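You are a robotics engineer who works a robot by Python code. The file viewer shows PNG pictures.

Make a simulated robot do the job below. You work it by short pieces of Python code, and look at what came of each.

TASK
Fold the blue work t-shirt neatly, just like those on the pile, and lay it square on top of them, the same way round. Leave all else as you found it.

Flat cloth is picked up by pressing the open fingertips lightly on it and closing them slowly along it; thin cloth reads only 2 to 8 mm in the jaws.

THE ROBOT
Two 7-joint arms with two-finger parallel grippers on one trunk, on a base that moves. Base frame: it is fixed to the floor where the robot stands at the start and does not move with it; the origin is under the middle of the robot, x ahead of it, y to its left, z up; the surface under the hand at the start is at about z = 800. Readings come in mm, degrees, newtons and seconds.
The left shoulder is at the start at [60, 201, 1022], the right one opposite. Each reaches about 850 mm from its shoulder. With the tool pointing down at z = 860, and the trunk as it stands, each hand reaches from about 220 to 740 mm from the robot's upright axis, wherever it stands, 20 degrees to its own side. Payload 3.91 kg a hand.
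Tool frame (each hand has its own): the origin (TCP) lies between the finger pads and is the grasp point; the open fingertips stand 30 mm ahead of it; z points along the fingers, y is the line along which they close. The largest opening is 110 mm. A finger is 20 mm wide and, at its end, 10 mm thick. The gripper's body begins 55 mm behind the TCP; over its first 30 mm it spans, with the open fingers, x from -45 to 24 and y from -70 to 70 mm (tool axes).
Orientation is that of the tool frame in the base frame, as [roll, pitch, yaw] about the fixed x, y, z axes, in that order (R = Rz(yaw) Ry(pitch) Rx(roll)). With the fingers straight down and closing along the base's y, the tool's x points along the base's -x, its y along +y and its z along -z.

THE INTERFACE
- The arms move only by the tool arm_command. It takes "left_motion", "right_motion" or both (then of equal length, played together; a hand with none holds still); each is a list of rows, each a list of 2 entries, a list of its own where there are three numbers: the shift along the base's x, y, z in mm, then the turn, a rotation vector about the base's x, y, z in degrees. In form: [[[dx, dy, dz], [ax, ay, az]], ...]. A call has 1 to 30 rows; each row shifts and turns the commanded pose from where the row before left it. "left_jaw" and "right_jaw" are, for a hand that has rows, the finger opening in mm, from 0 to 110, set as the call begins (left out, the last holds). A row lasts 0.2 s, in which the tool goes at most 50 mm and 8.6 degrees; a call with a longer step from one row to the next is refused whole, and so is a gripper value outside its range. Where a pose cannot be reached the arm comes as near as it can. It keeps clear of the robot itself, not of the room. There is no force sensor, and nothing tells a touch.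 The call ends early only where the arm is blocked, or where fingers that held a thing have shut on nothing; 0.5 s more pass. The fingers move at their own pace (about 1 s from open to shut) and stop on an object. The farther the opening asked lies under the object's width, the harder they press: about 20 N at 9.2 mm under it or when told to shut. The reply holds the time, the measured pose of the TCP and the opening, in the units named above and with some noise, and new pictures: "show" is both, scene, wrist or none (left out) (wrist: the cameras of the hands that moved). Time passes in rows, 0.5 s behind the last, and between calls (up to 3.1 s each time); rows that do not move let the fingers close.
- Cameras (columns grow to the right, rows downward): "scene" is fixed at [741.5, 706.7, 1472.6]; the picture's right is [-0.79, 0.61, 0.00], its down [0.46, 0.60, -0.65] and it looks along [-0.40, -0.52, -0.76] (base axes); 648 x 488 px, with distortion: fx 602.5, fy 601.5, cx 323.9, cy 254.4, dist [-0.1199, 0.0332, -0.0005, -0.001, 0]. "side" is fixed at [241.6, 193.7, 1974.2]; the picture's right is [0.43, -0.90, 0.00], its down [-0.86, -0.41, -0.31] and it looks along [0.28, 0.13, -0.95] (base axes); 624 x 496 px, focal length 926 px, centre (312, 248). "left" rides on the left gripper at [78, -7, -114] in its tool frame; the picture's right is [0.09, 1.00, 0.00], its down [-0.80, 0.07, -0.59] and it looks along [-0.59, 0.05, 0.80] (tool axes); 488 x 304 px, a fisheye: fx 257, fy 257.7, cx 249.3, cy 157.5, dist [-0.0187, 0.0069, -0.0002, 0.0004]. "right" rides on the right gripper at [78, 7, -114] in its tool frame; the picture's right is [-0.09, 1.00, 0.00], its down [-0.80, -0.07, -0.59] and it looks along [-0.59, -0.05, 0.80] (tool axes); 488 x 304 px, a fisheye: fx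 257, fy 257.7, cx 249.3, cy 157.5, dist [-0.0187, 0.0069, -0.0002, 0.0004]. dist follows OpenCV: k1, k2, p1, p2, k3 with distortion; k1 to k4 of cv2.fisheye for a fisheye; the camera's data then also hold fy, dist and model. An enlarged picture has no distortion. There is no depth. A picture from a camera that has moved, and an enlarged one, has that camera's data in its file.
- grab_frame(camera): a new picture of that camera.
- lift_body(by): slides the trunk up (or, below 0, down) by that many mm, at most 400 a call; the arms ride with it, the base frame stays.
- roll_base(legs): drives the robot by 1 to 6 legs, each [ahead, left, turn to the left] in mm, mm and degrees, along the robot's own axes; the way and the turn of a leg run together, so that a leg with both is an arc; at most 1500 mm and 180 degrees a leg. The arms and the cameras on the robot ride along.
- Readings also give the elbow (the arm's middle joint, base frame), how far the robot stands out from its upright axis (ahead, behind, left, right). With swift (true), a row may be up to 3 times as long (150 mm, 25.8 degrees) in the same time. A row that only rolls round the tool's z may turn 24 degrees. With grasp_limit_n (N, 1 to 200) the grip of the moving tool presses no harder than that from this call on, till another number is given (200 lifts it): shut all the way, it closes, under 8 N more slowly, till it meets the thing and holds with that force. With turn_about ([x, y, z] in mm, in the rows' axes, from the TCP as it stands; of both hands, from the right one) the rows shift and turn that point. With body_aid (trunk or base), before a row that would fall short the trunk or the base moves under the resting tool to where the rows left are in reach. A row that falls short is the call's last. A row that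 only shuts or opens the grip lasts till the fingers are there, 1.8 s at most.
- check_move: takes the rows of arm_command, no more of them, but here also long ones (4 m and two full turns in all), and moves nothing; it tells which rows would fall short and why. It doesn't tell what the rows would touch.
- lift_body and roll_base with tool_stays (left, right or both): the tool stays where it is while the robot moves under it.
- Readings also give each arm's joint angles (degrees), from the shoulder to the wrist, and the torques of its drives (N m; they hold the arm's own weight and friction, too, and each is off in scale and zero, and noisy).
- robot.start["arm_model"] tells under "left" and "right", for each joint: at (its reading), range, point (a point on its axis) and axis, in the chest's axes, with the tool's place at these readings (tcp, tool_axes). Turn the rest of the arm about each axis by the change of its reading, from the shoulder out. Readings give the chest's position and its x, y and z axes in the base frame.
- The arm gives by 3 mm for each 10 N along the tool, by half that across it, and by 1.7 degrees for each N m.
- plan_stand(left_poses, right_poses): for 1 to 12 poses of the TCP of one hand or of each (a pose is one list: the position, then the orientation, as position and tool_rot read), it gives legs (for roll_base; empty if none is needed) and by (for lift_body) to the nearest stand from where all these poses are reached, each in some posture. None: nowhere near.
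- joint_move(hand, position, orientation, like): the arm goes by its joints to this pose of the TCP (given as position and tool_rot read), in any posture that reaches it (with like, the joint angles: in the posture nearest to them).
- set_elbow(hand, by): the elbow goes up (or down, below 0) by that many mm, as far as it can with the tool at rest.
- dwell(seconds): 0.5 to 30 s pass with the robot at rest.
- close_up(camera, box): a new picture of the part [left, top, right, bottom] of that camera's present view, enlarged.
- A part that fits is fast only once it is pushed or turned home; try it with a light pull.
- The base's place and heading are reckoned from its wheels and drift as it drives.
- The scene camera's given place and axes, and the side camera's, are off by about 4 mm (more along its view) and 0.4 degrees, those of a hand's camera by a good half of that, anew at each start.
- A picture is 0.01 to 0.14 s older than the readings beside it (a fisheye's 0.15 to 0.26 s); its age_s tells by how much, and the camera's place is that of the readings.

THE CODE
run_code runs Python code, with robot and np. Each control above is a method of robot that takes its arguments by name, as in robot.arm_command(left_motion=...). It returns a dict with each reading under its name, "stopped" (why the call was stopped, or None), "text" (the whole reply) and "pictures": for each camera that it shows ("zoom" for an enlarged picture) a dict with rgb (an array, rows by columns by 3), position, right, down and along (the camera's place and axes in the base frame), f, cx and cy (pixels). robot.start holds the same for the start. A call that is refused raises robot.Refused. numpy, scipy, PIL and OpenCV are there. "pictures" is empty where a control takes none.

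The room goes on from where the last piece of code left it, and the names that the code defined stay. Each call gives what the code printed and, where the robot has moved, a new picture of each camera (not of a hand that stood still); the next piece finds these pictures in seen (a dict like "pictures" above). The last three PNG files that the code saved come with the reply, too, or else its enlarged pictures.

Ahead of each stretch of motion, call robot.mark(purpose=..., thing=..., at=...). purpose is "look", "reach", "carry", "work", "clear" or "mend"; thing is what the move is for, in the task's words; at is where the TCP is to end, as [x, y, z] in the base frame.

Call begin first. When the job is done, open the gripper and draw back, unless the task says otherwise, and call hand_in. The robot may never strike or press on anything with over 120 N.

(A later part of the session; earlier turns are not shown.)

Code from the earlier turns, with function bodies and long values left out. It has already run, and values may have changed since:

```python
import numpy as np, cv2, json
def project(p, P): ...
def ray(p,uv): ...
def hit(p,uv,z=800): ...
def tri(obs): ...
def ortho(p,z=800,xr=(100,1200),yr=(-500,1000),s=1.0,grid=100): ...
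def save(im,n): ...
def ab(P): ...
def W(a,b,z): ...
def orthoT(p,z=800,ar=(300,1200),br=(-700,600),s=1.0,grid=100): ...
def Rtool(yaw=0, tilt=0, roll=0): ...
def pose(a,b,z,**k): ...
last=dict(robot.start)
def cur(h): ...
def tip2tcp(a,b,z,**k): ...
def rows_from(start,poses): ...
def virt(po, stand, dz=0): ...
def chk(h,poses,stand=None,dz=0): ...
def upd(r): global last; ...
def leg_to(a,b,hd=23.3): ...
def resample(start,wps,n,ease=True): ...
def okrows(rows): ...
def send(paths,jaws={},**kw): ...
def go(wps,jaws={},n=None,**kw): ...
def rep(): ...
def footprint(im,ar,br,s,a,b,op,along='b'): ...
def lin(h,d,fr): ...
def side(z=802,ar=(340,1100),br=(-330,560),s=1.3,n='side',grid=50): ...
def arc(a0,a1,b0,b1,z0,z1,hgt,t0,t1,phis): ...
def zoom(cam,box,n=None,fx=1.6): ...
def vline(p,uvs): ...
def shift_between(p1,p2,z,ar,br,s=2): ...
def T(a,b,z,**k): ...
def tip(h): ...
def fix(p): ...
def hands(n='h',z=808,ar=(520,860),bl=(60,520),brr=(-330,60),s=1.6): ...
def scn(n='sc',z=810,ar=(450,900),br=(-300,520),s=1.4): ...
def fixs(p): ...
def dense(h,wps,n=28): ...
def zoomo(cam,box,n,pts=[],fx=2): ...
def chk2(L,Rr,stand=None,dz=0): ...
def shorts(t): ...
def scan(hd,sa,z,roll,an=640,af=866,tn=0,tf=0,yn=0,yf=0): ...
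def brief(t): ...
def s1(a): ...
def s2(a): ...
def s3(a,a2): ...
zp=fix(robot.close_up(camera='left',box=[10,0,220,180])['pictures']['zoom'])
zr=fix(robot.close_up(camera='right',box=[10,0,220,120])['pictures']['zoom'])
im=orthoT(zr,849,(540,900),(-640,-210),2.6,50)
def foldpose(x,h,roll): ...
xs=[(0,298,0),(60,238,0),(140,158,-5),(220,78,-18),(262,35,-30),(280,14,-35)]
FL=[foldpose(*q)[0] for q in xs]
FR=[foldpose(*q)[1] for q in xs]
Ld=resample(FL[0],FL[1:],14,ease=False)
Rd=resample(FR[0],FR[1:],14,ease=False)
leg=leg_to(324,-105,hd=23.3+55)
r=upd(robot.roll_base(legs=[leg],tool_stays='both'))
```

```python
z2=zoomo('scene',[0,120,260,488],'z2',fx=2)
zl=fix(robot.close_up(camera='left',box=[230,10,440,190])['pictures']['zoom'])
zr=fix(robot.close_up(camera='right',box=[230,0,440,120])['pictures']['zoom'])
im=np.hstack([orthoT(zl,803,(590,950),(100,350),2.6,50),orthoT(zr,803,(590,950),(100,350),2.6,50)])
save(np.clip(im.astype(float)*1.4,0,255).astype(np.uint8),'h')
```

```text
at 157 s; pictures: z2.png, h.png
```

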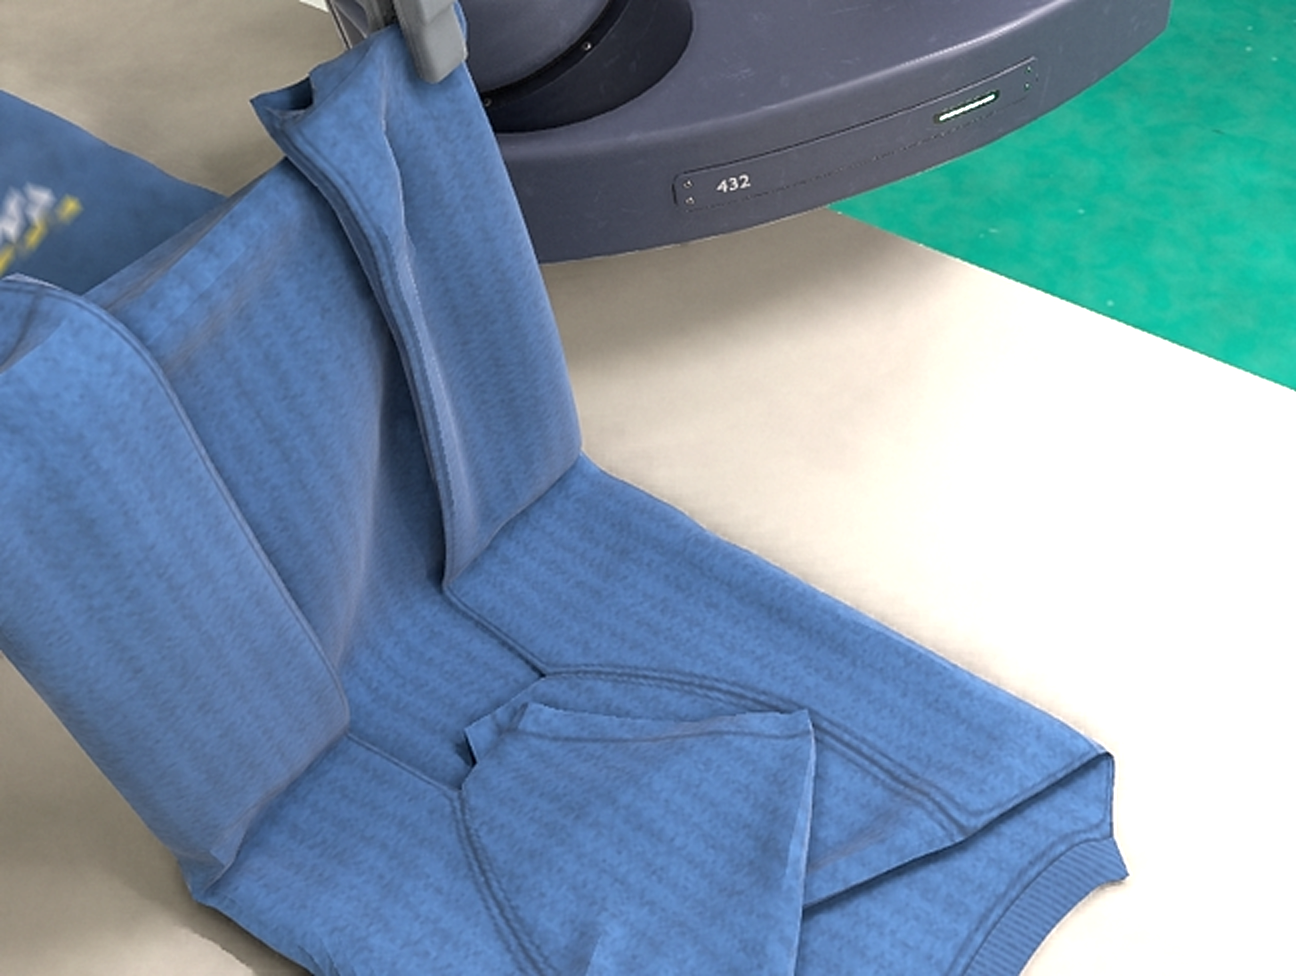

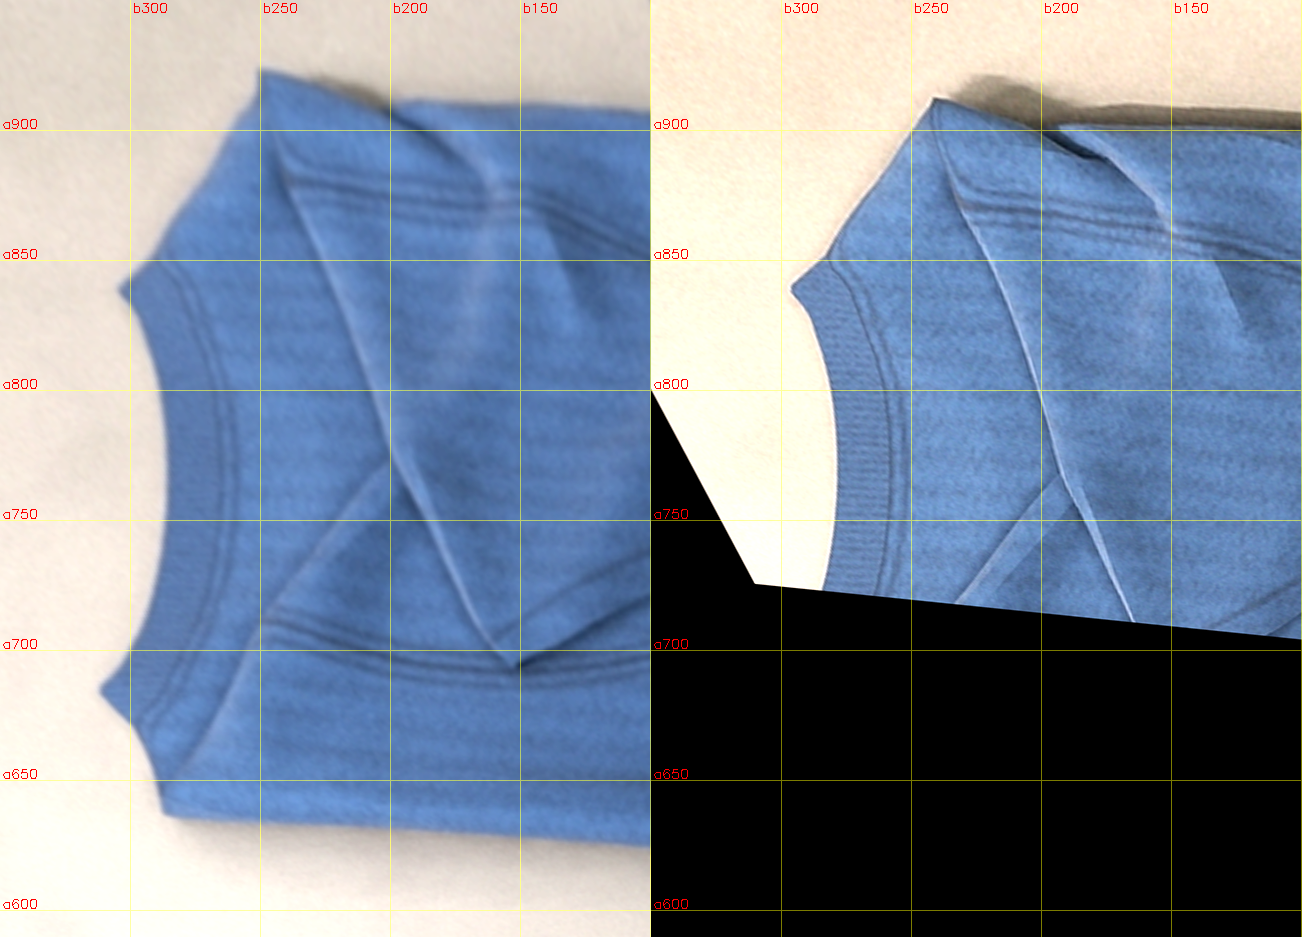

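```python
OFF=np.array([0.,3.,0.])
def foldpose(x,h,roll):
    f=np.clip(x/280,0,1)
    return T(638+11*f,-38+x,807+h,yaw=-1.5*f,roll=roll), T(866+13*f,-43+x+2*f,807+h,yaw=-1-0.5*f,roll=roll)
xs=[(60,243,0),(130,172,-4),(180,120,-10)]
r=go({'left':[foldpose(*q)[0] for q in xs],'right':[foldpose(*q)[1] for q in xs]},n=14)
p=side(z=808,ar=(500,1000),br=(-300,480),s=1.5)
l,rr=hands('h',z=810,ar=(560,960),bl=(-120,330),brr=(-120,330),s=1.5)
```

```text
left tip [644.2 142.3 926.8] err [-0.8  0.2 -0.1] rot err 0.3 open 6.7 tq [-6.66, -18.74, 5.53, -2.6, 0.31, 0.14, -0.1]
right tip [873.7 138.8 927. ] err [-0.7  0.5 -0. ] rot err 0.1 open 2.9 tq [-5.75, -15.76, -1.05, -3.79, -0.24, -0.15, -0.22]
t 160.4 chest z 1139.7
at 161 s; pictures: scene, right, left, side, side.png, h.png
```

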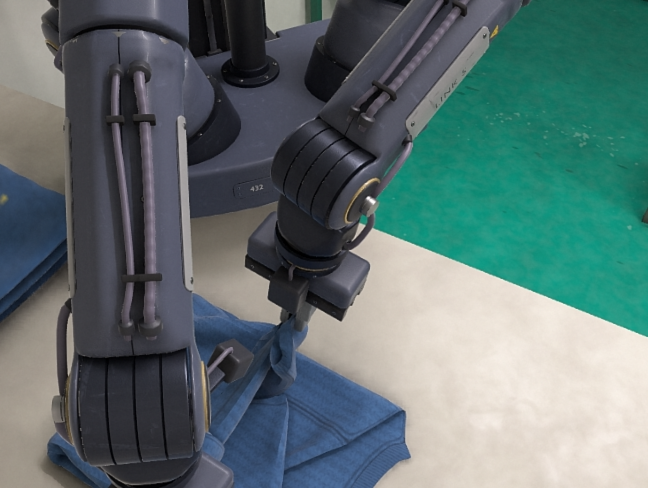

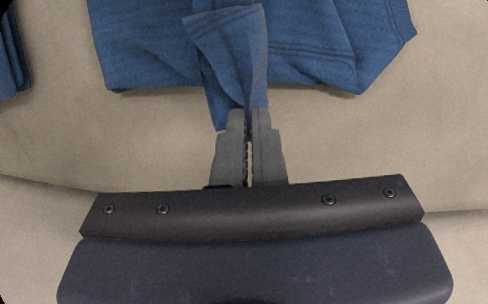

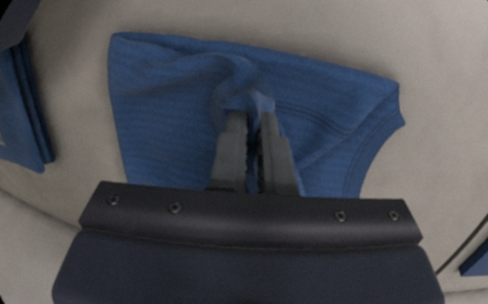

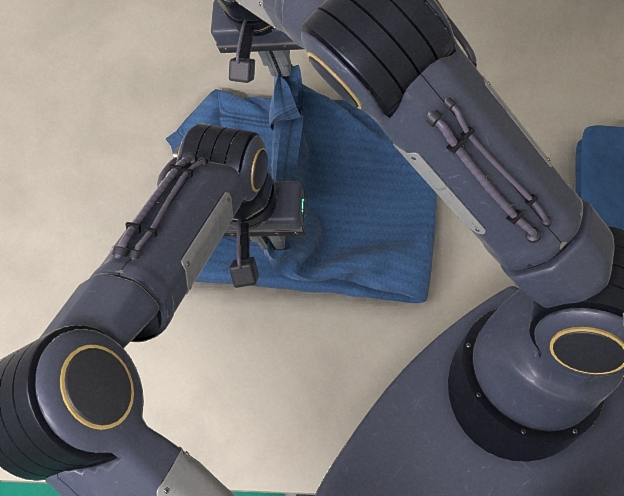

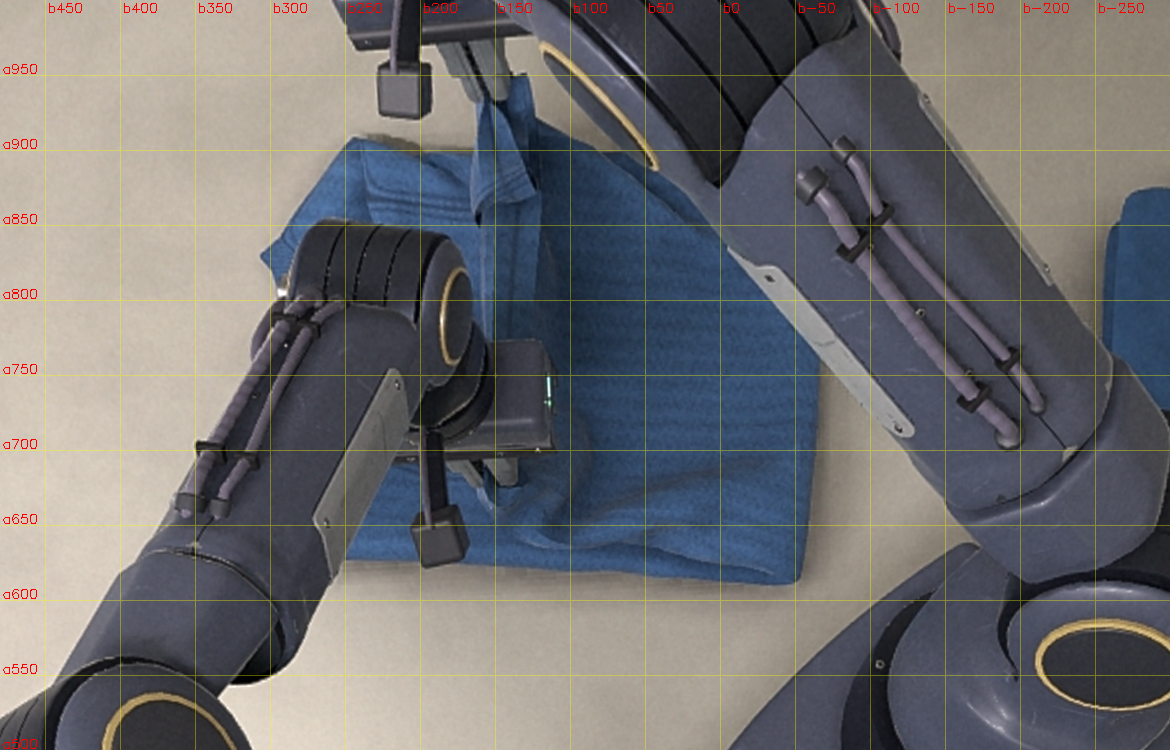

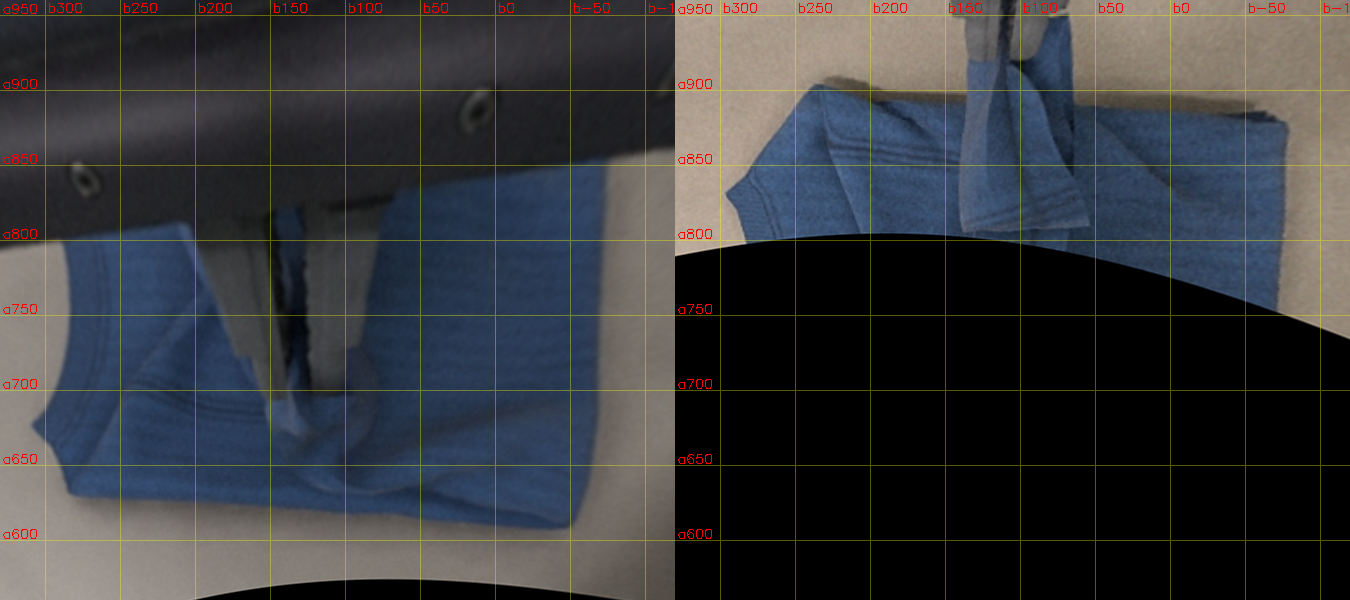

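```python
wl=[T(642,148,975,yaw=-1,roll=-18),T(641,152,1020,yaw=-1,roll=-25)]
wr=[T(875,150,980,yaw=-1.5,roll=-18),T(876,157,1028,yaw=-1.5,roll=-25)]
print(brief(robot.check_move(left_motion=rows_from(cur('left'),dense('left',wl,6)),right_motion=rows_from(cur('right'),dense('right',wr,6)))['text']))
r=go({'left':wl,'right':wr},n=8)
p=side(z=808,ar=(500,1000),br=(-300,480),s=1.5)
l,rr=hands('h',z=810,ar=(560,960),bl=(-120,330),brr=(-120,330),s=1.5)
```

```text
every row is in reach
left tip [ 640.2  152.8 1020.3] err [-0.8  0.8  0.2] rot err 0.2 open 6.4 tq [-7.26, -17.1, 6.71, -2.29, 0.73, 0.22, -0.01]
right tip [ 874.9  157.4 1028.8] err [-1.1  0.6  0.7] rot err 0.3 open 2.9 tq [-5.81, -16.65, -1.64, -4.49, -0.43, 0.08, -0.19]
t 162.7 chest z 1139.9
at 163 s; pictures: scene, right, left, side, side.png, h.png
```

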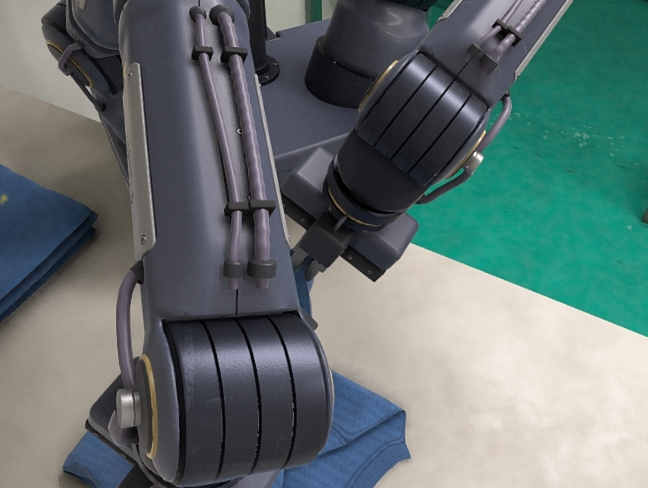

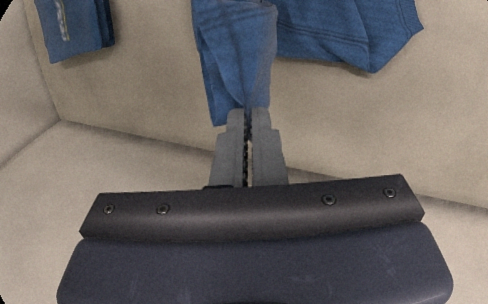

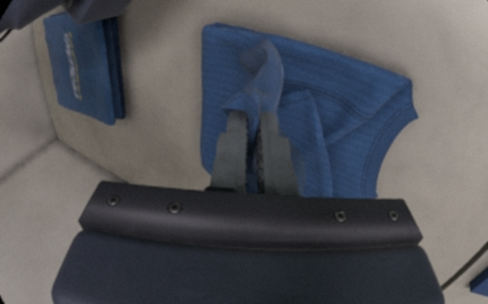

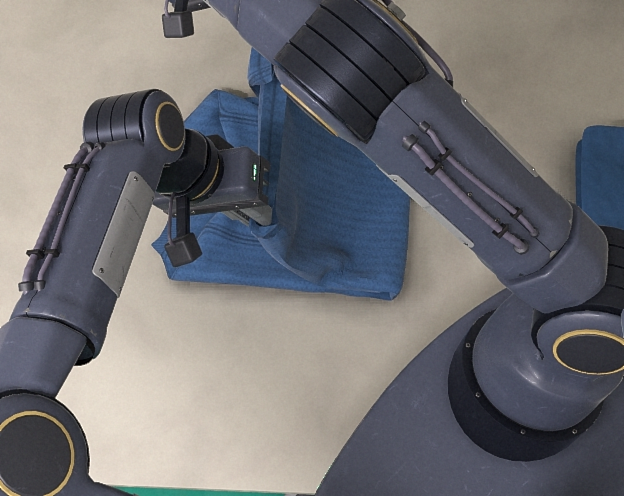

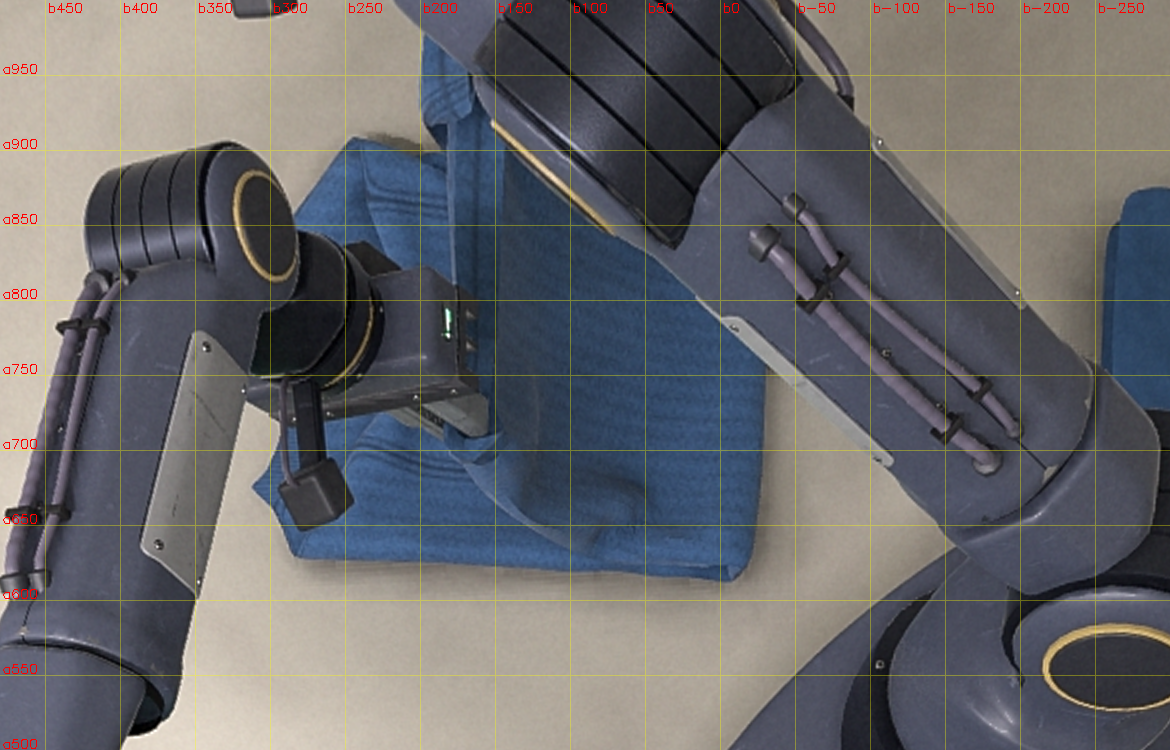

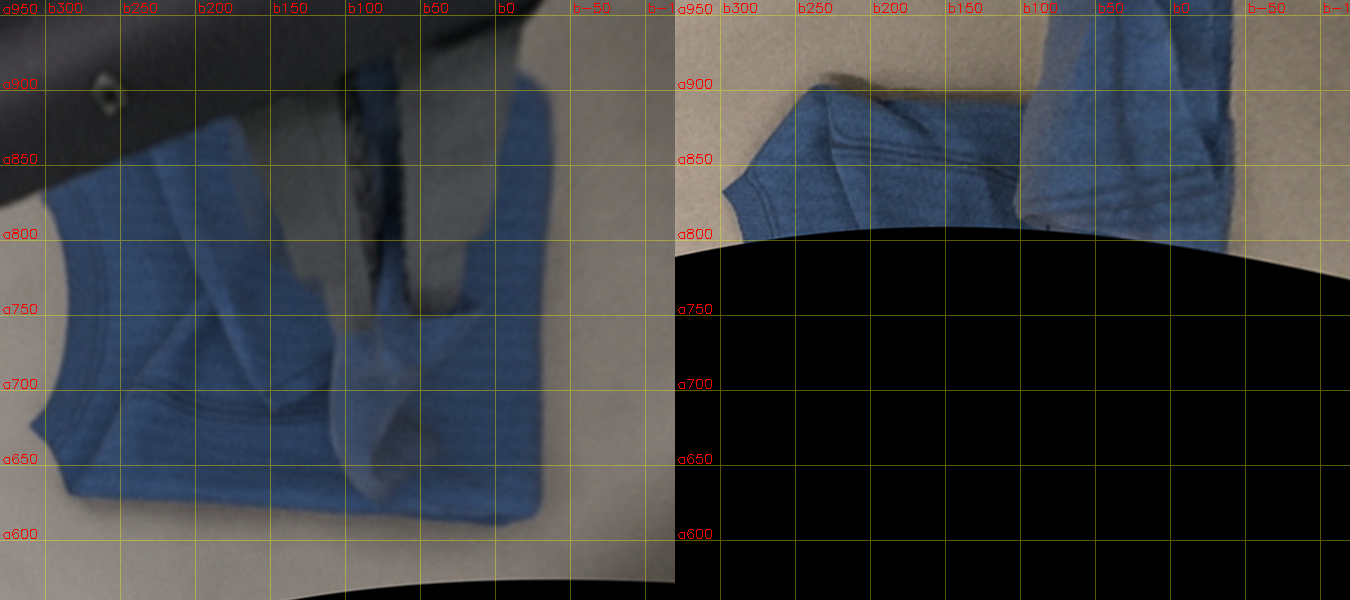

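```python
wl=[T(642,190,960,yaw=-1,roll=-27),T(644,222,908,yaw=-1.5,roll=-30),T(646,242,866,yaw=-1.5,roll=-35)]
wr=[T(878,193,965,yaw=-1.5,roll=-27),T(880,224,912,yaw=-1.5,roll=-30),T(882,243,868,yaw=-1.5,roll=-35)]
r=go({'left':wl,'right':wr},n=10)
p=side(z=812,ar=(500,1000),br=(-300,480),s=1.5)
l,rr=hands('h',z=815,ar=(560,960),bl=(-120,330),brr=(-120,330),s=1.5)
```

```text
left tip [644.1 237.8 877.3] err [-1.8 -4.8 11.7] rot err 1.3 open 6.4 tq [-8.91, -19.77, 6.93, -1.6, 0.88, 0.54, -0.03]
right tip [881.3 239.1 882.1] err [-0.7 -4.6 14.6] rot err 1.7 open 2.9 tq [-7.83, -22.65, 0.05, -3.51, -0.69, 0.29, -0.18]
t 166.1 chest z 1141.2
at 166 s; pictures: scene, right, left, side, side.png, h.png
```

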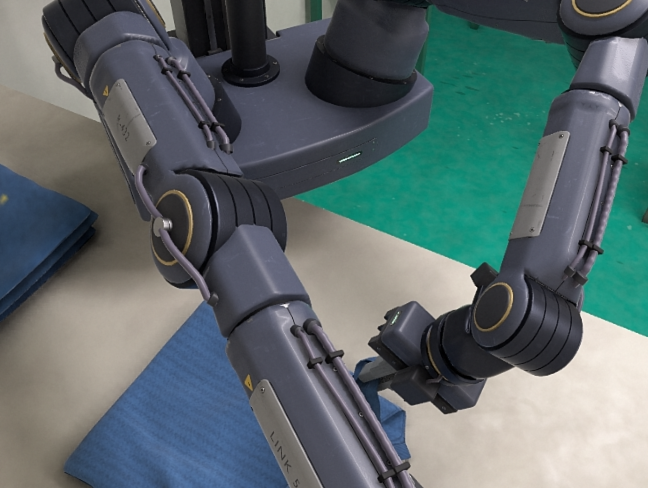

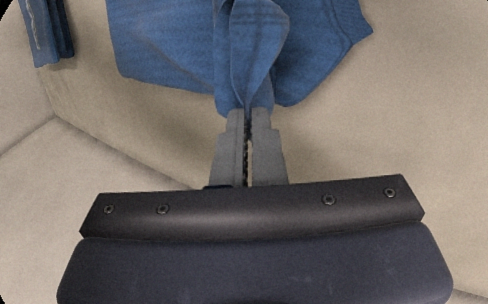

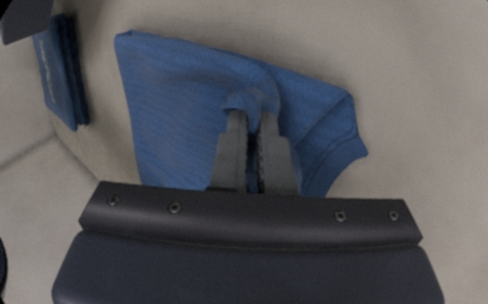

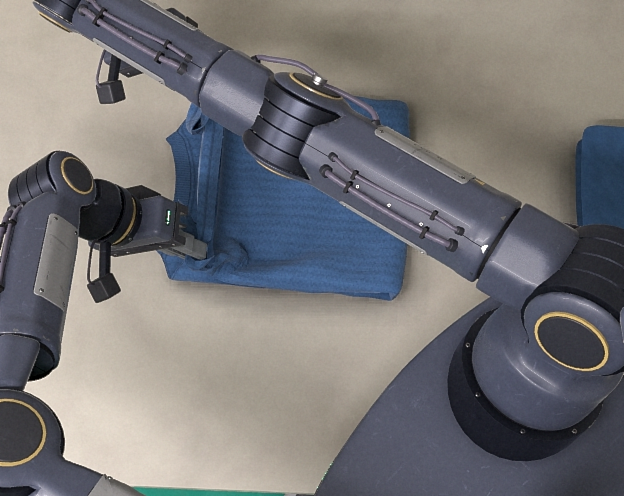

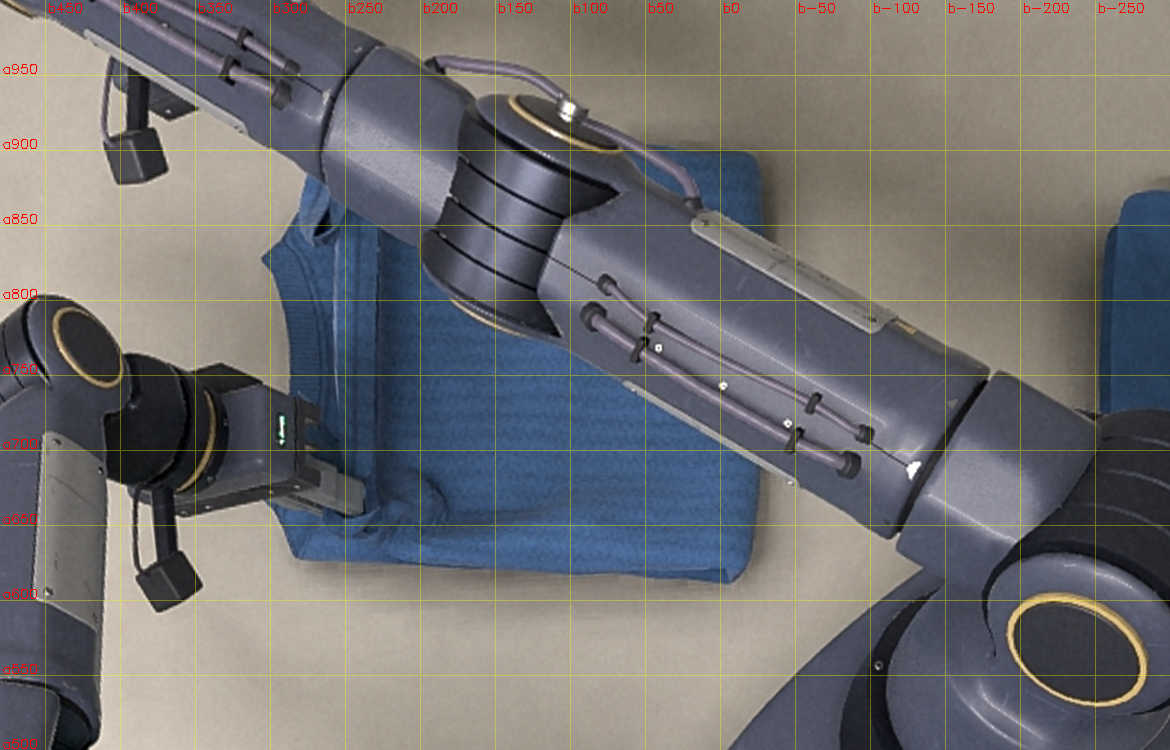

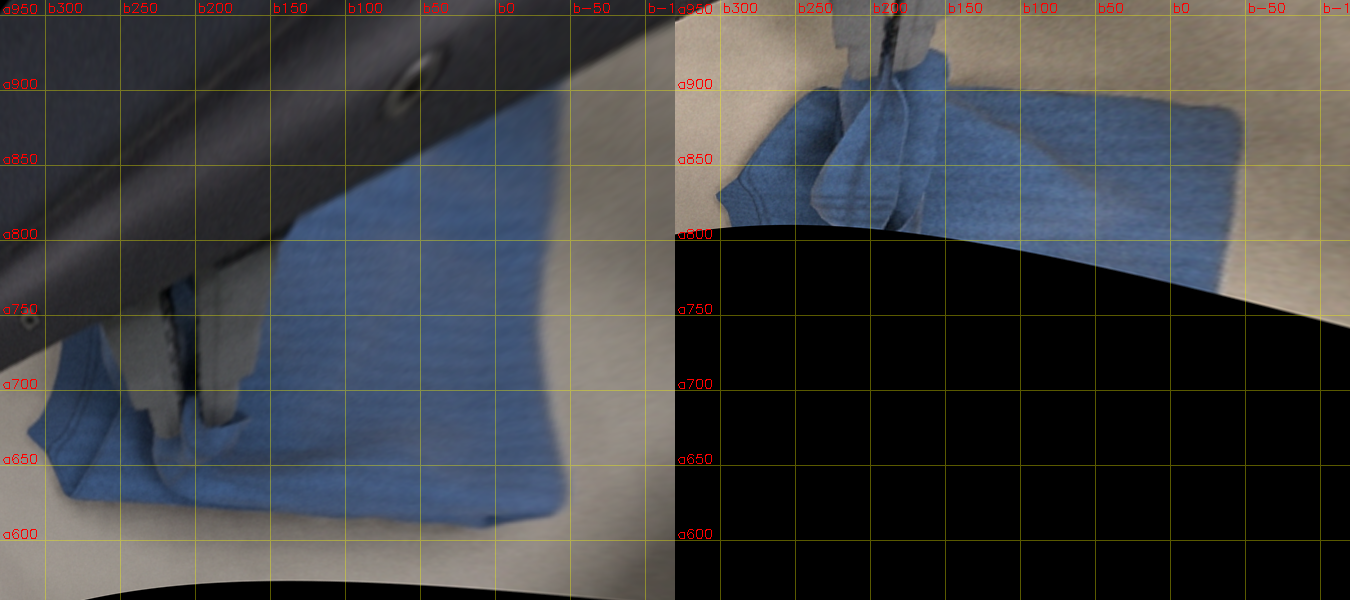

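```python
print(last['right_joint angles'],last['left_joint angles'])
print(last['text'][-900:])
wl=[T(646,255,855,yaw=-1.5,roll=-38),T(647,274,824,yaw=-1.5,roll=-42)]
wr=[T(882,256,856,yaw=-1.5,roll=-38),T(882,275,824,yaw=-1.5,roll=-42)]
wl2=wl+[T(647,330,860,yaw=-1.5,roll=-42)]; wr2=wr+[T(882,330,860,yaw=-1.5,roll=-42)]
print('here',brief(chk2(wl2,wr2)))
for st in [(330,-60,55),(330,-20,55),(340,20,55),(340,60,45),(340,100,45)]:
    print(st,brief(chk2(wl2,wr2,stand=st)))
```

```text
[-0.2, 94.9, -55.6, 2.0, 16.1, 110.9, 54.5] [0.9, 78.9, 36.8, 64.1, -29.4, 72.6, -18.5]
5]
left_joint torques: [-8.91, -19.77, 6.93, -1.6, 0.88, 0.54, -0.03]
left_elbow: [193.0, 456.0, 1201.0]
right_position: [709.5, 580.6, 907.2]
right_tool_rot: [-146.7, 0.9, -157.9]
right_opening: 2.9
right_joint angles: [-0.2, 94.9, -55.6, 2.0, 16.1, 110.9, 54.5]
right_joint torques: [-7.83, -22.65, 0.05, -3.51, -0.69, 0.29, -0.18]
right_elbow: [604.0, 376.0, 1115.0]
right hand out of reach, approached as far as the arm can: row 9 (row 9: joint 4 at its end (1 is at the shoulder); short by 3.0 mm and 0.0 degrees)
left joints allow a turn about the tool's z of: [170.0, -230.0]
right joints allow a turn about the tool's z of: [110.0, -220.0]
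trunk travel left (down, up): [-584.0, 6.0]
robot x, y, heading: [336.4, 31.0, 78.3]
stands out: [760.0, 290.0, 310.0, 290.0]
chest position: [338.3, 29.7, 1141.2]
chest axes: [[0.2031, 0.9791, -0.0031], [-0.9791, 0.2031, 0.0002], [0.0008, 0.003, 1.0]]
here right hand would fall short: row 1, 2, 3 (row 1: joint 4 at its end (1 is at the shoulder); short by 33.0 mm and 5.0 degrees)
(330, -60, 55) right hand would fall short: row 2, 3 (row 2: joint 4 at its end (1 is at the shoulder); short by 27.0 mm and 3.0 degrees)
(330, -20, 55) right hand would fall short: row 3 (row 3: joint 4 at its end (1 is at the shoulder); short by 50.0 mm and 0.0 degrees)
(340, 20, 55) every row is in reach
(340, 60, 45) every row is in reach
(340, 100, 45) every row is in reach
at 166 s; pictures: scene, side
```

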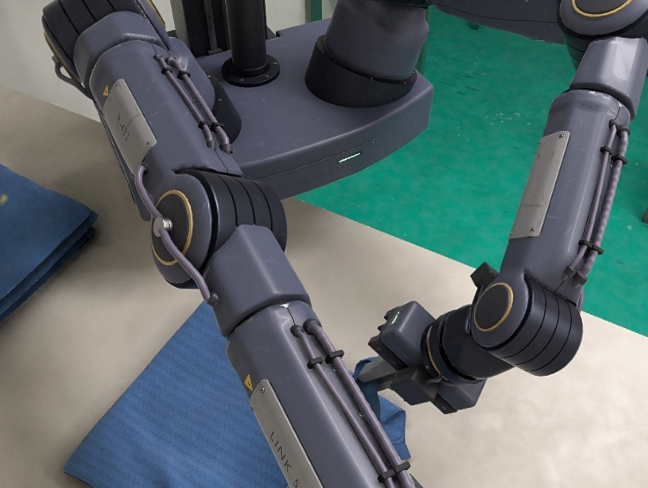

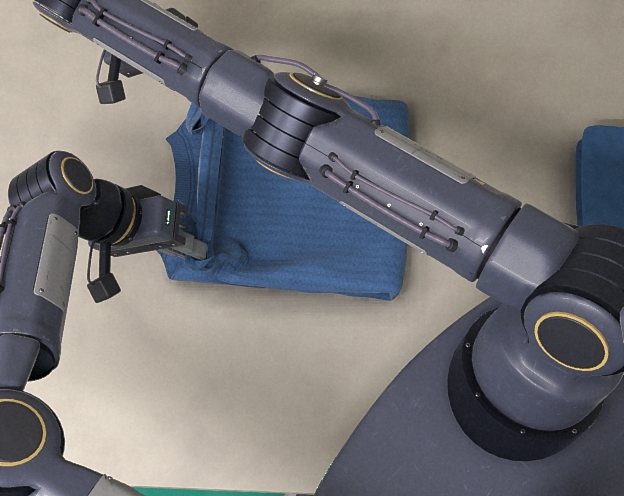

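```python
print(brief(chk2([cur('left')]+wl2,[cur('right')]+wr2,stand=(335,100,45))))
leg=leg_to(335,100,hd=23.3+45); print(leg)
r=upd(robot.roll_base(legs=[leg],tool_stays='both'))
print(r['stopped'])
print(last['robot x, y, heading'], ab(np.array(list(last['robot x, y, heading'][:2])+[0])))
CMD={h:cur(h) for h in ('left','right')}
rep(); print(last['right_joint angles'],last['left_joint angles'])
p=side(z=812,ar=(500,1000),br=(-300,480),s=1.5)
l,rr=hands('h',z=803,ar=(560,960),bl=(-120,330),brr=(-120,330),s=1.5)
```

```text
every row is in reach
[165.78806194522983, 121.11084378974387, -10.0]
None
[270.6, 213.6, 68.4] [333.   89.1   0. ]
left tip [643.4 231.9 877.7] err [0. 0. 0.] rot err 0.0 open 6.4 tq [-6.28, -16.95, 7.38, -0.68, 0.72, 0.25, -0.13]
right tip [878.9 231.7 882.8] err [0. 0. 0.] rot err 0.0 open 2.9 tq [-6.59, -17.44, -3.46, -2.05, -0.73, 0.22, -0.18]
t 170.9 chest z 1141.6
[-27.6, 76.1, -57.0, 74.8, 11.5, 68.4, 37.4] [-3.5, 70.1, 33.9, 99.0, -29.8, 40.4, 6.9]
at 171 s; pictures: scene, right, left, side, side.png, h.png
```

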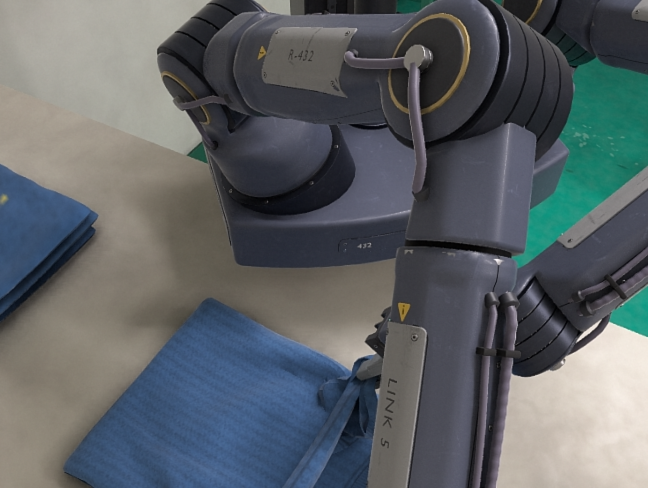

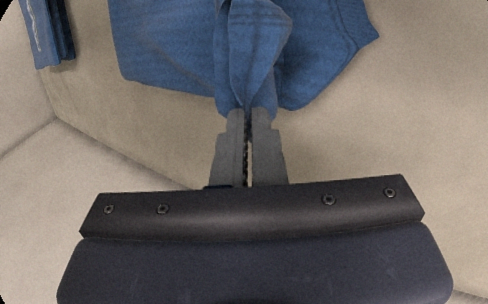

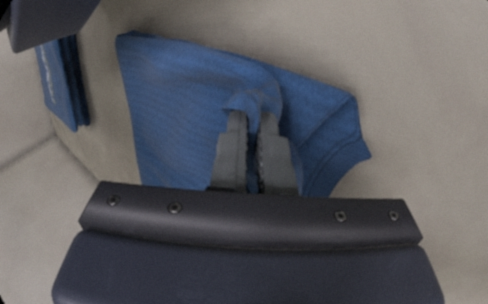

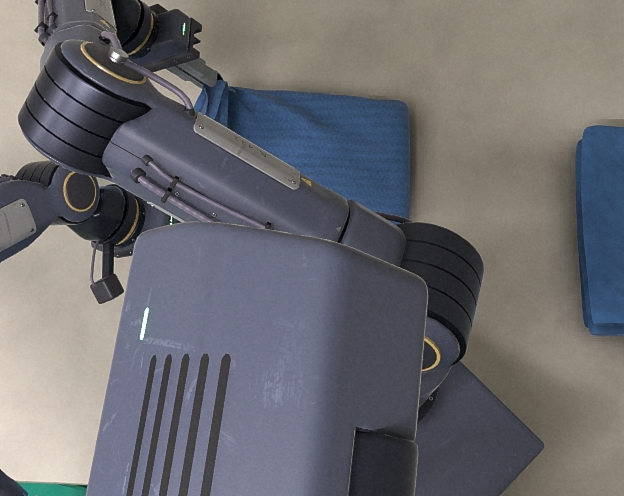

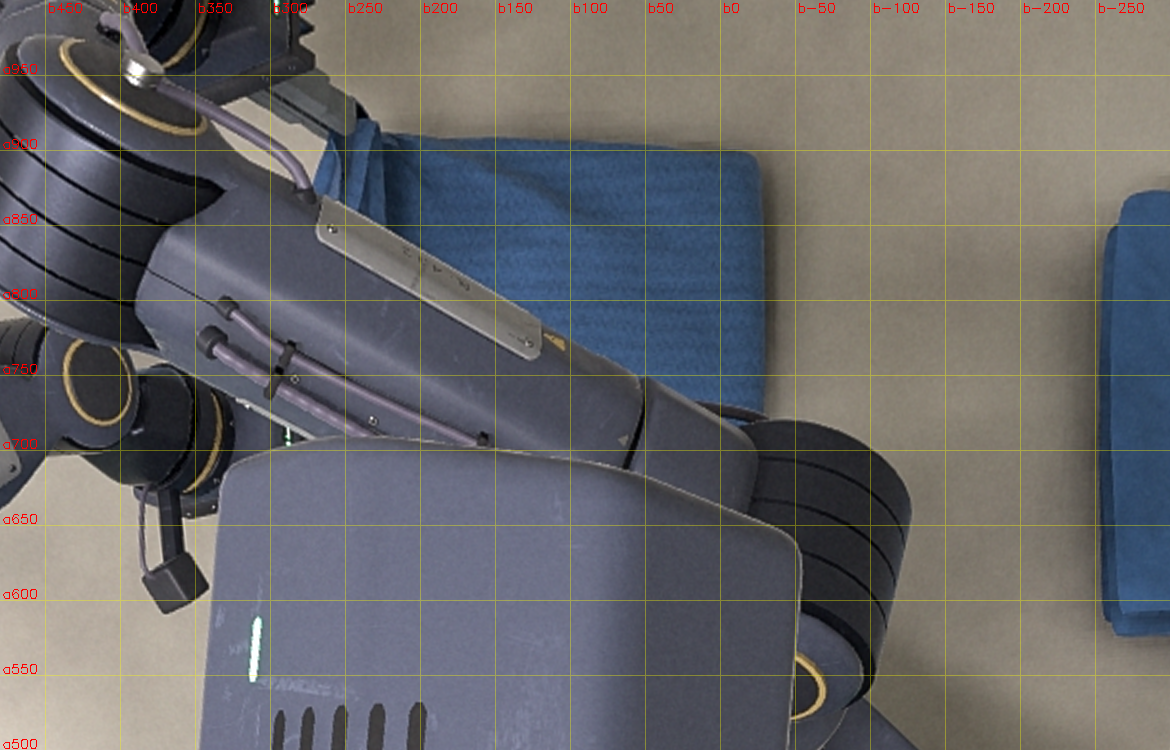

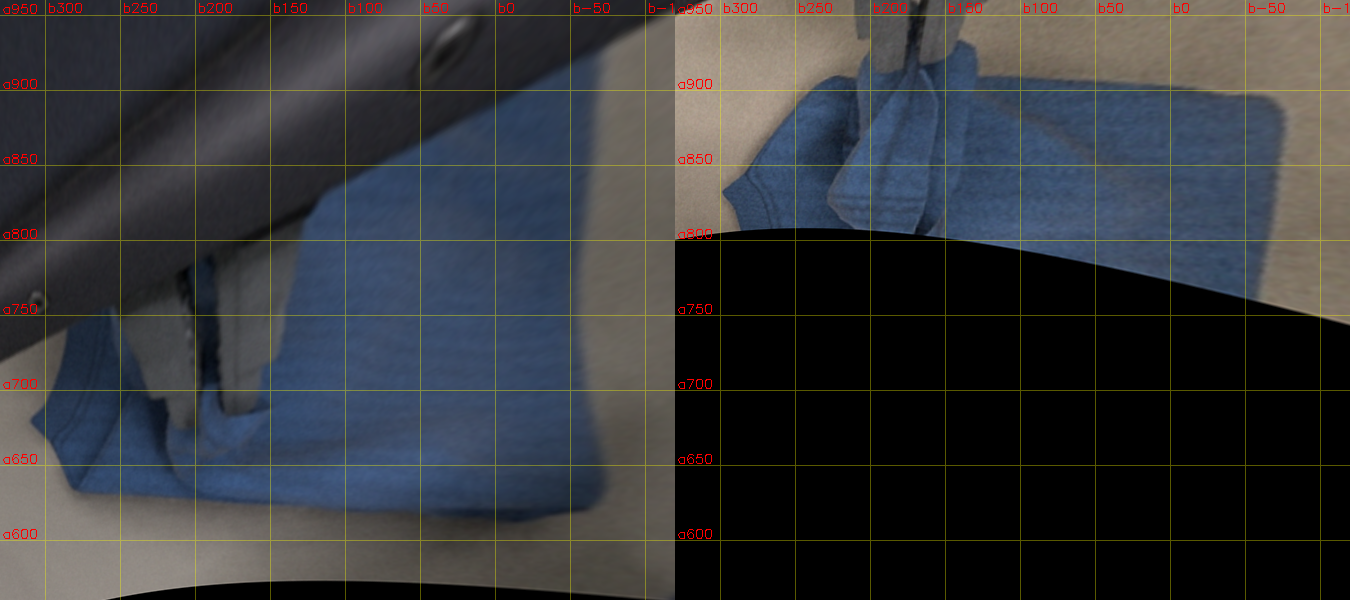

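```python
OFF=np.array([-2.,7.,0.])
z2=zoomo('scene',[240,320,420,488],'z2',fx=2)
z1=zoomo('right',[150,0,350,170],'z1',fx=2)
z3=zoomo('left',[160,30,340,200],'z3',fx=2)
```

```text
at 171 s; pictures: z2.png, z1.png, z3.png
```

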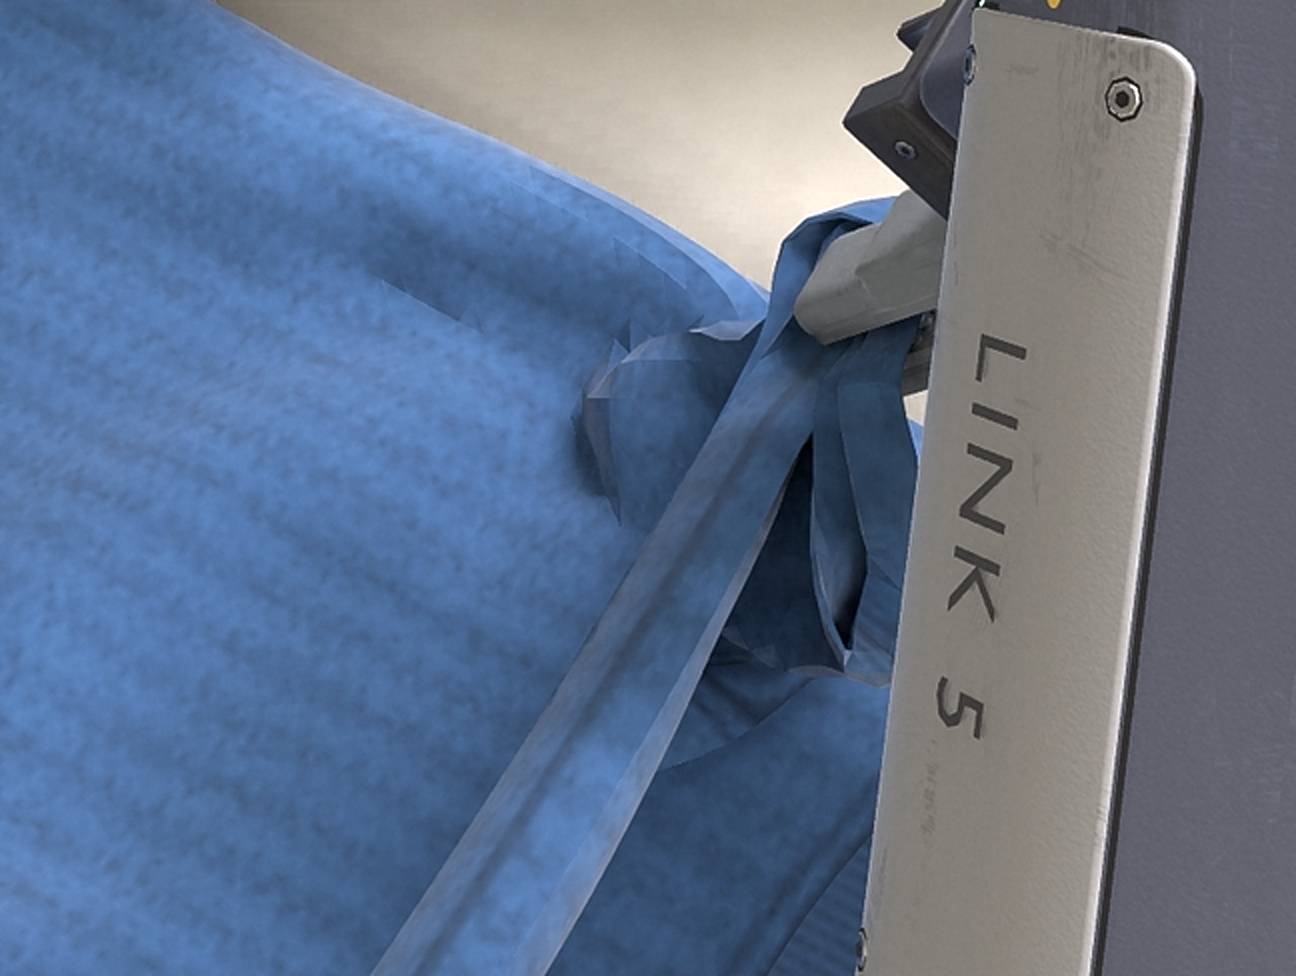

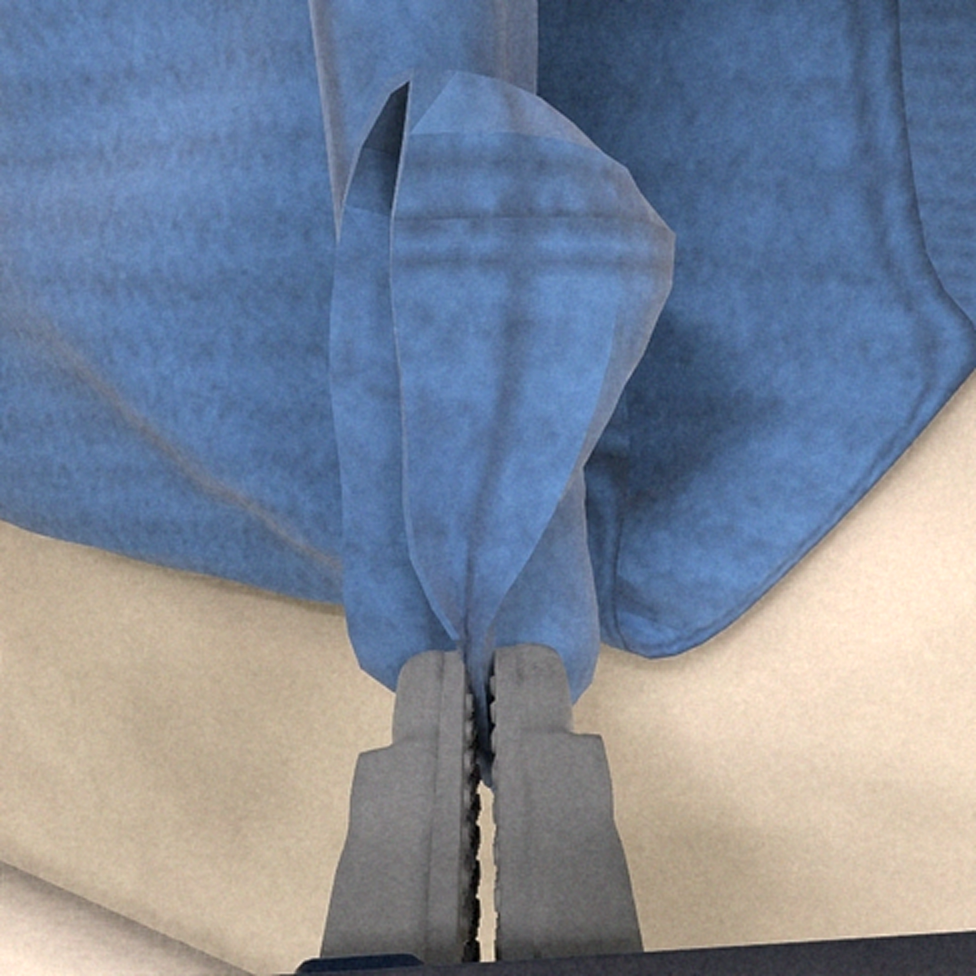

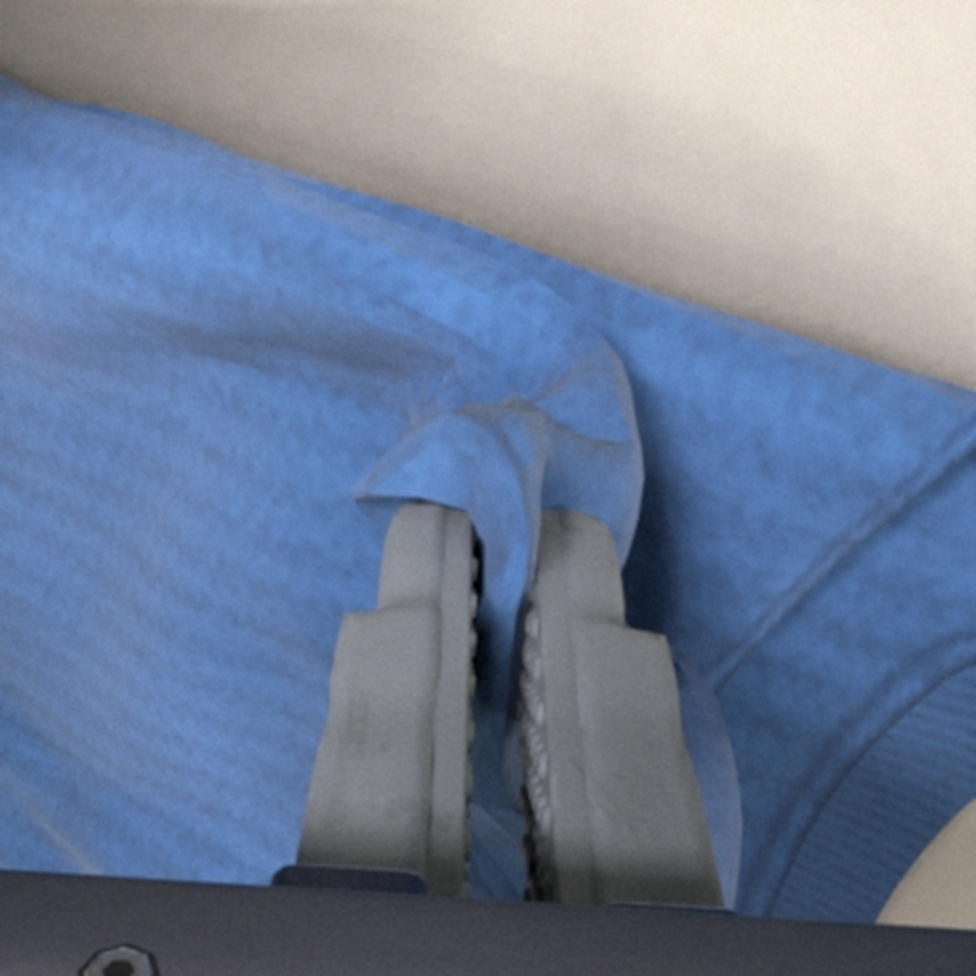

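```python
wl=[T(644,256,862,yaw=-1.5,roll=-38),T(646,273,844,yaw=-1.5,roll=-42),T(647,284,828,yaw=-1.5,roll=-45)]
wr=[T(880,255,866,yaw=-1.5,roll=-38),T(881,272,847,yaw=-1.5,roll=-42),T(882,282,830,yaw=-1.5,roll=-45)]
print(brief(chk2(wl,wr)))
r=go({'left':wl,'right':wr},n=7)
z2=zoomo('scene',[240,320,420,488],'z2',fx=2)
z1=zoomo('right',[150,0,350,170],'z1',fx=2)
z3=zoomo('left',[160,30,340,200],'z3',fx=2)
```

```text
every row is in reach
left tip [647.3 283.8 827.5] err [ 0.4 -0.2 -0.6] rot err 0.3 open 6.4 tq [-8.36, -17.24, 7.16, 0.16, 0.82, 0.3, -0.01]
right tip [881.2 281.9 829.7] err [-0.8 -0.2 -0.2] rot err 0.3 open 2.9 tq [-7.36, -20.35, -3.02, -2.0, -0.67, 0.25, -0.26]
t 172.9 chest z 1141.7
at 173 s; pictures: scene, right, left, side, z2.png, z1.png, z3.png
```

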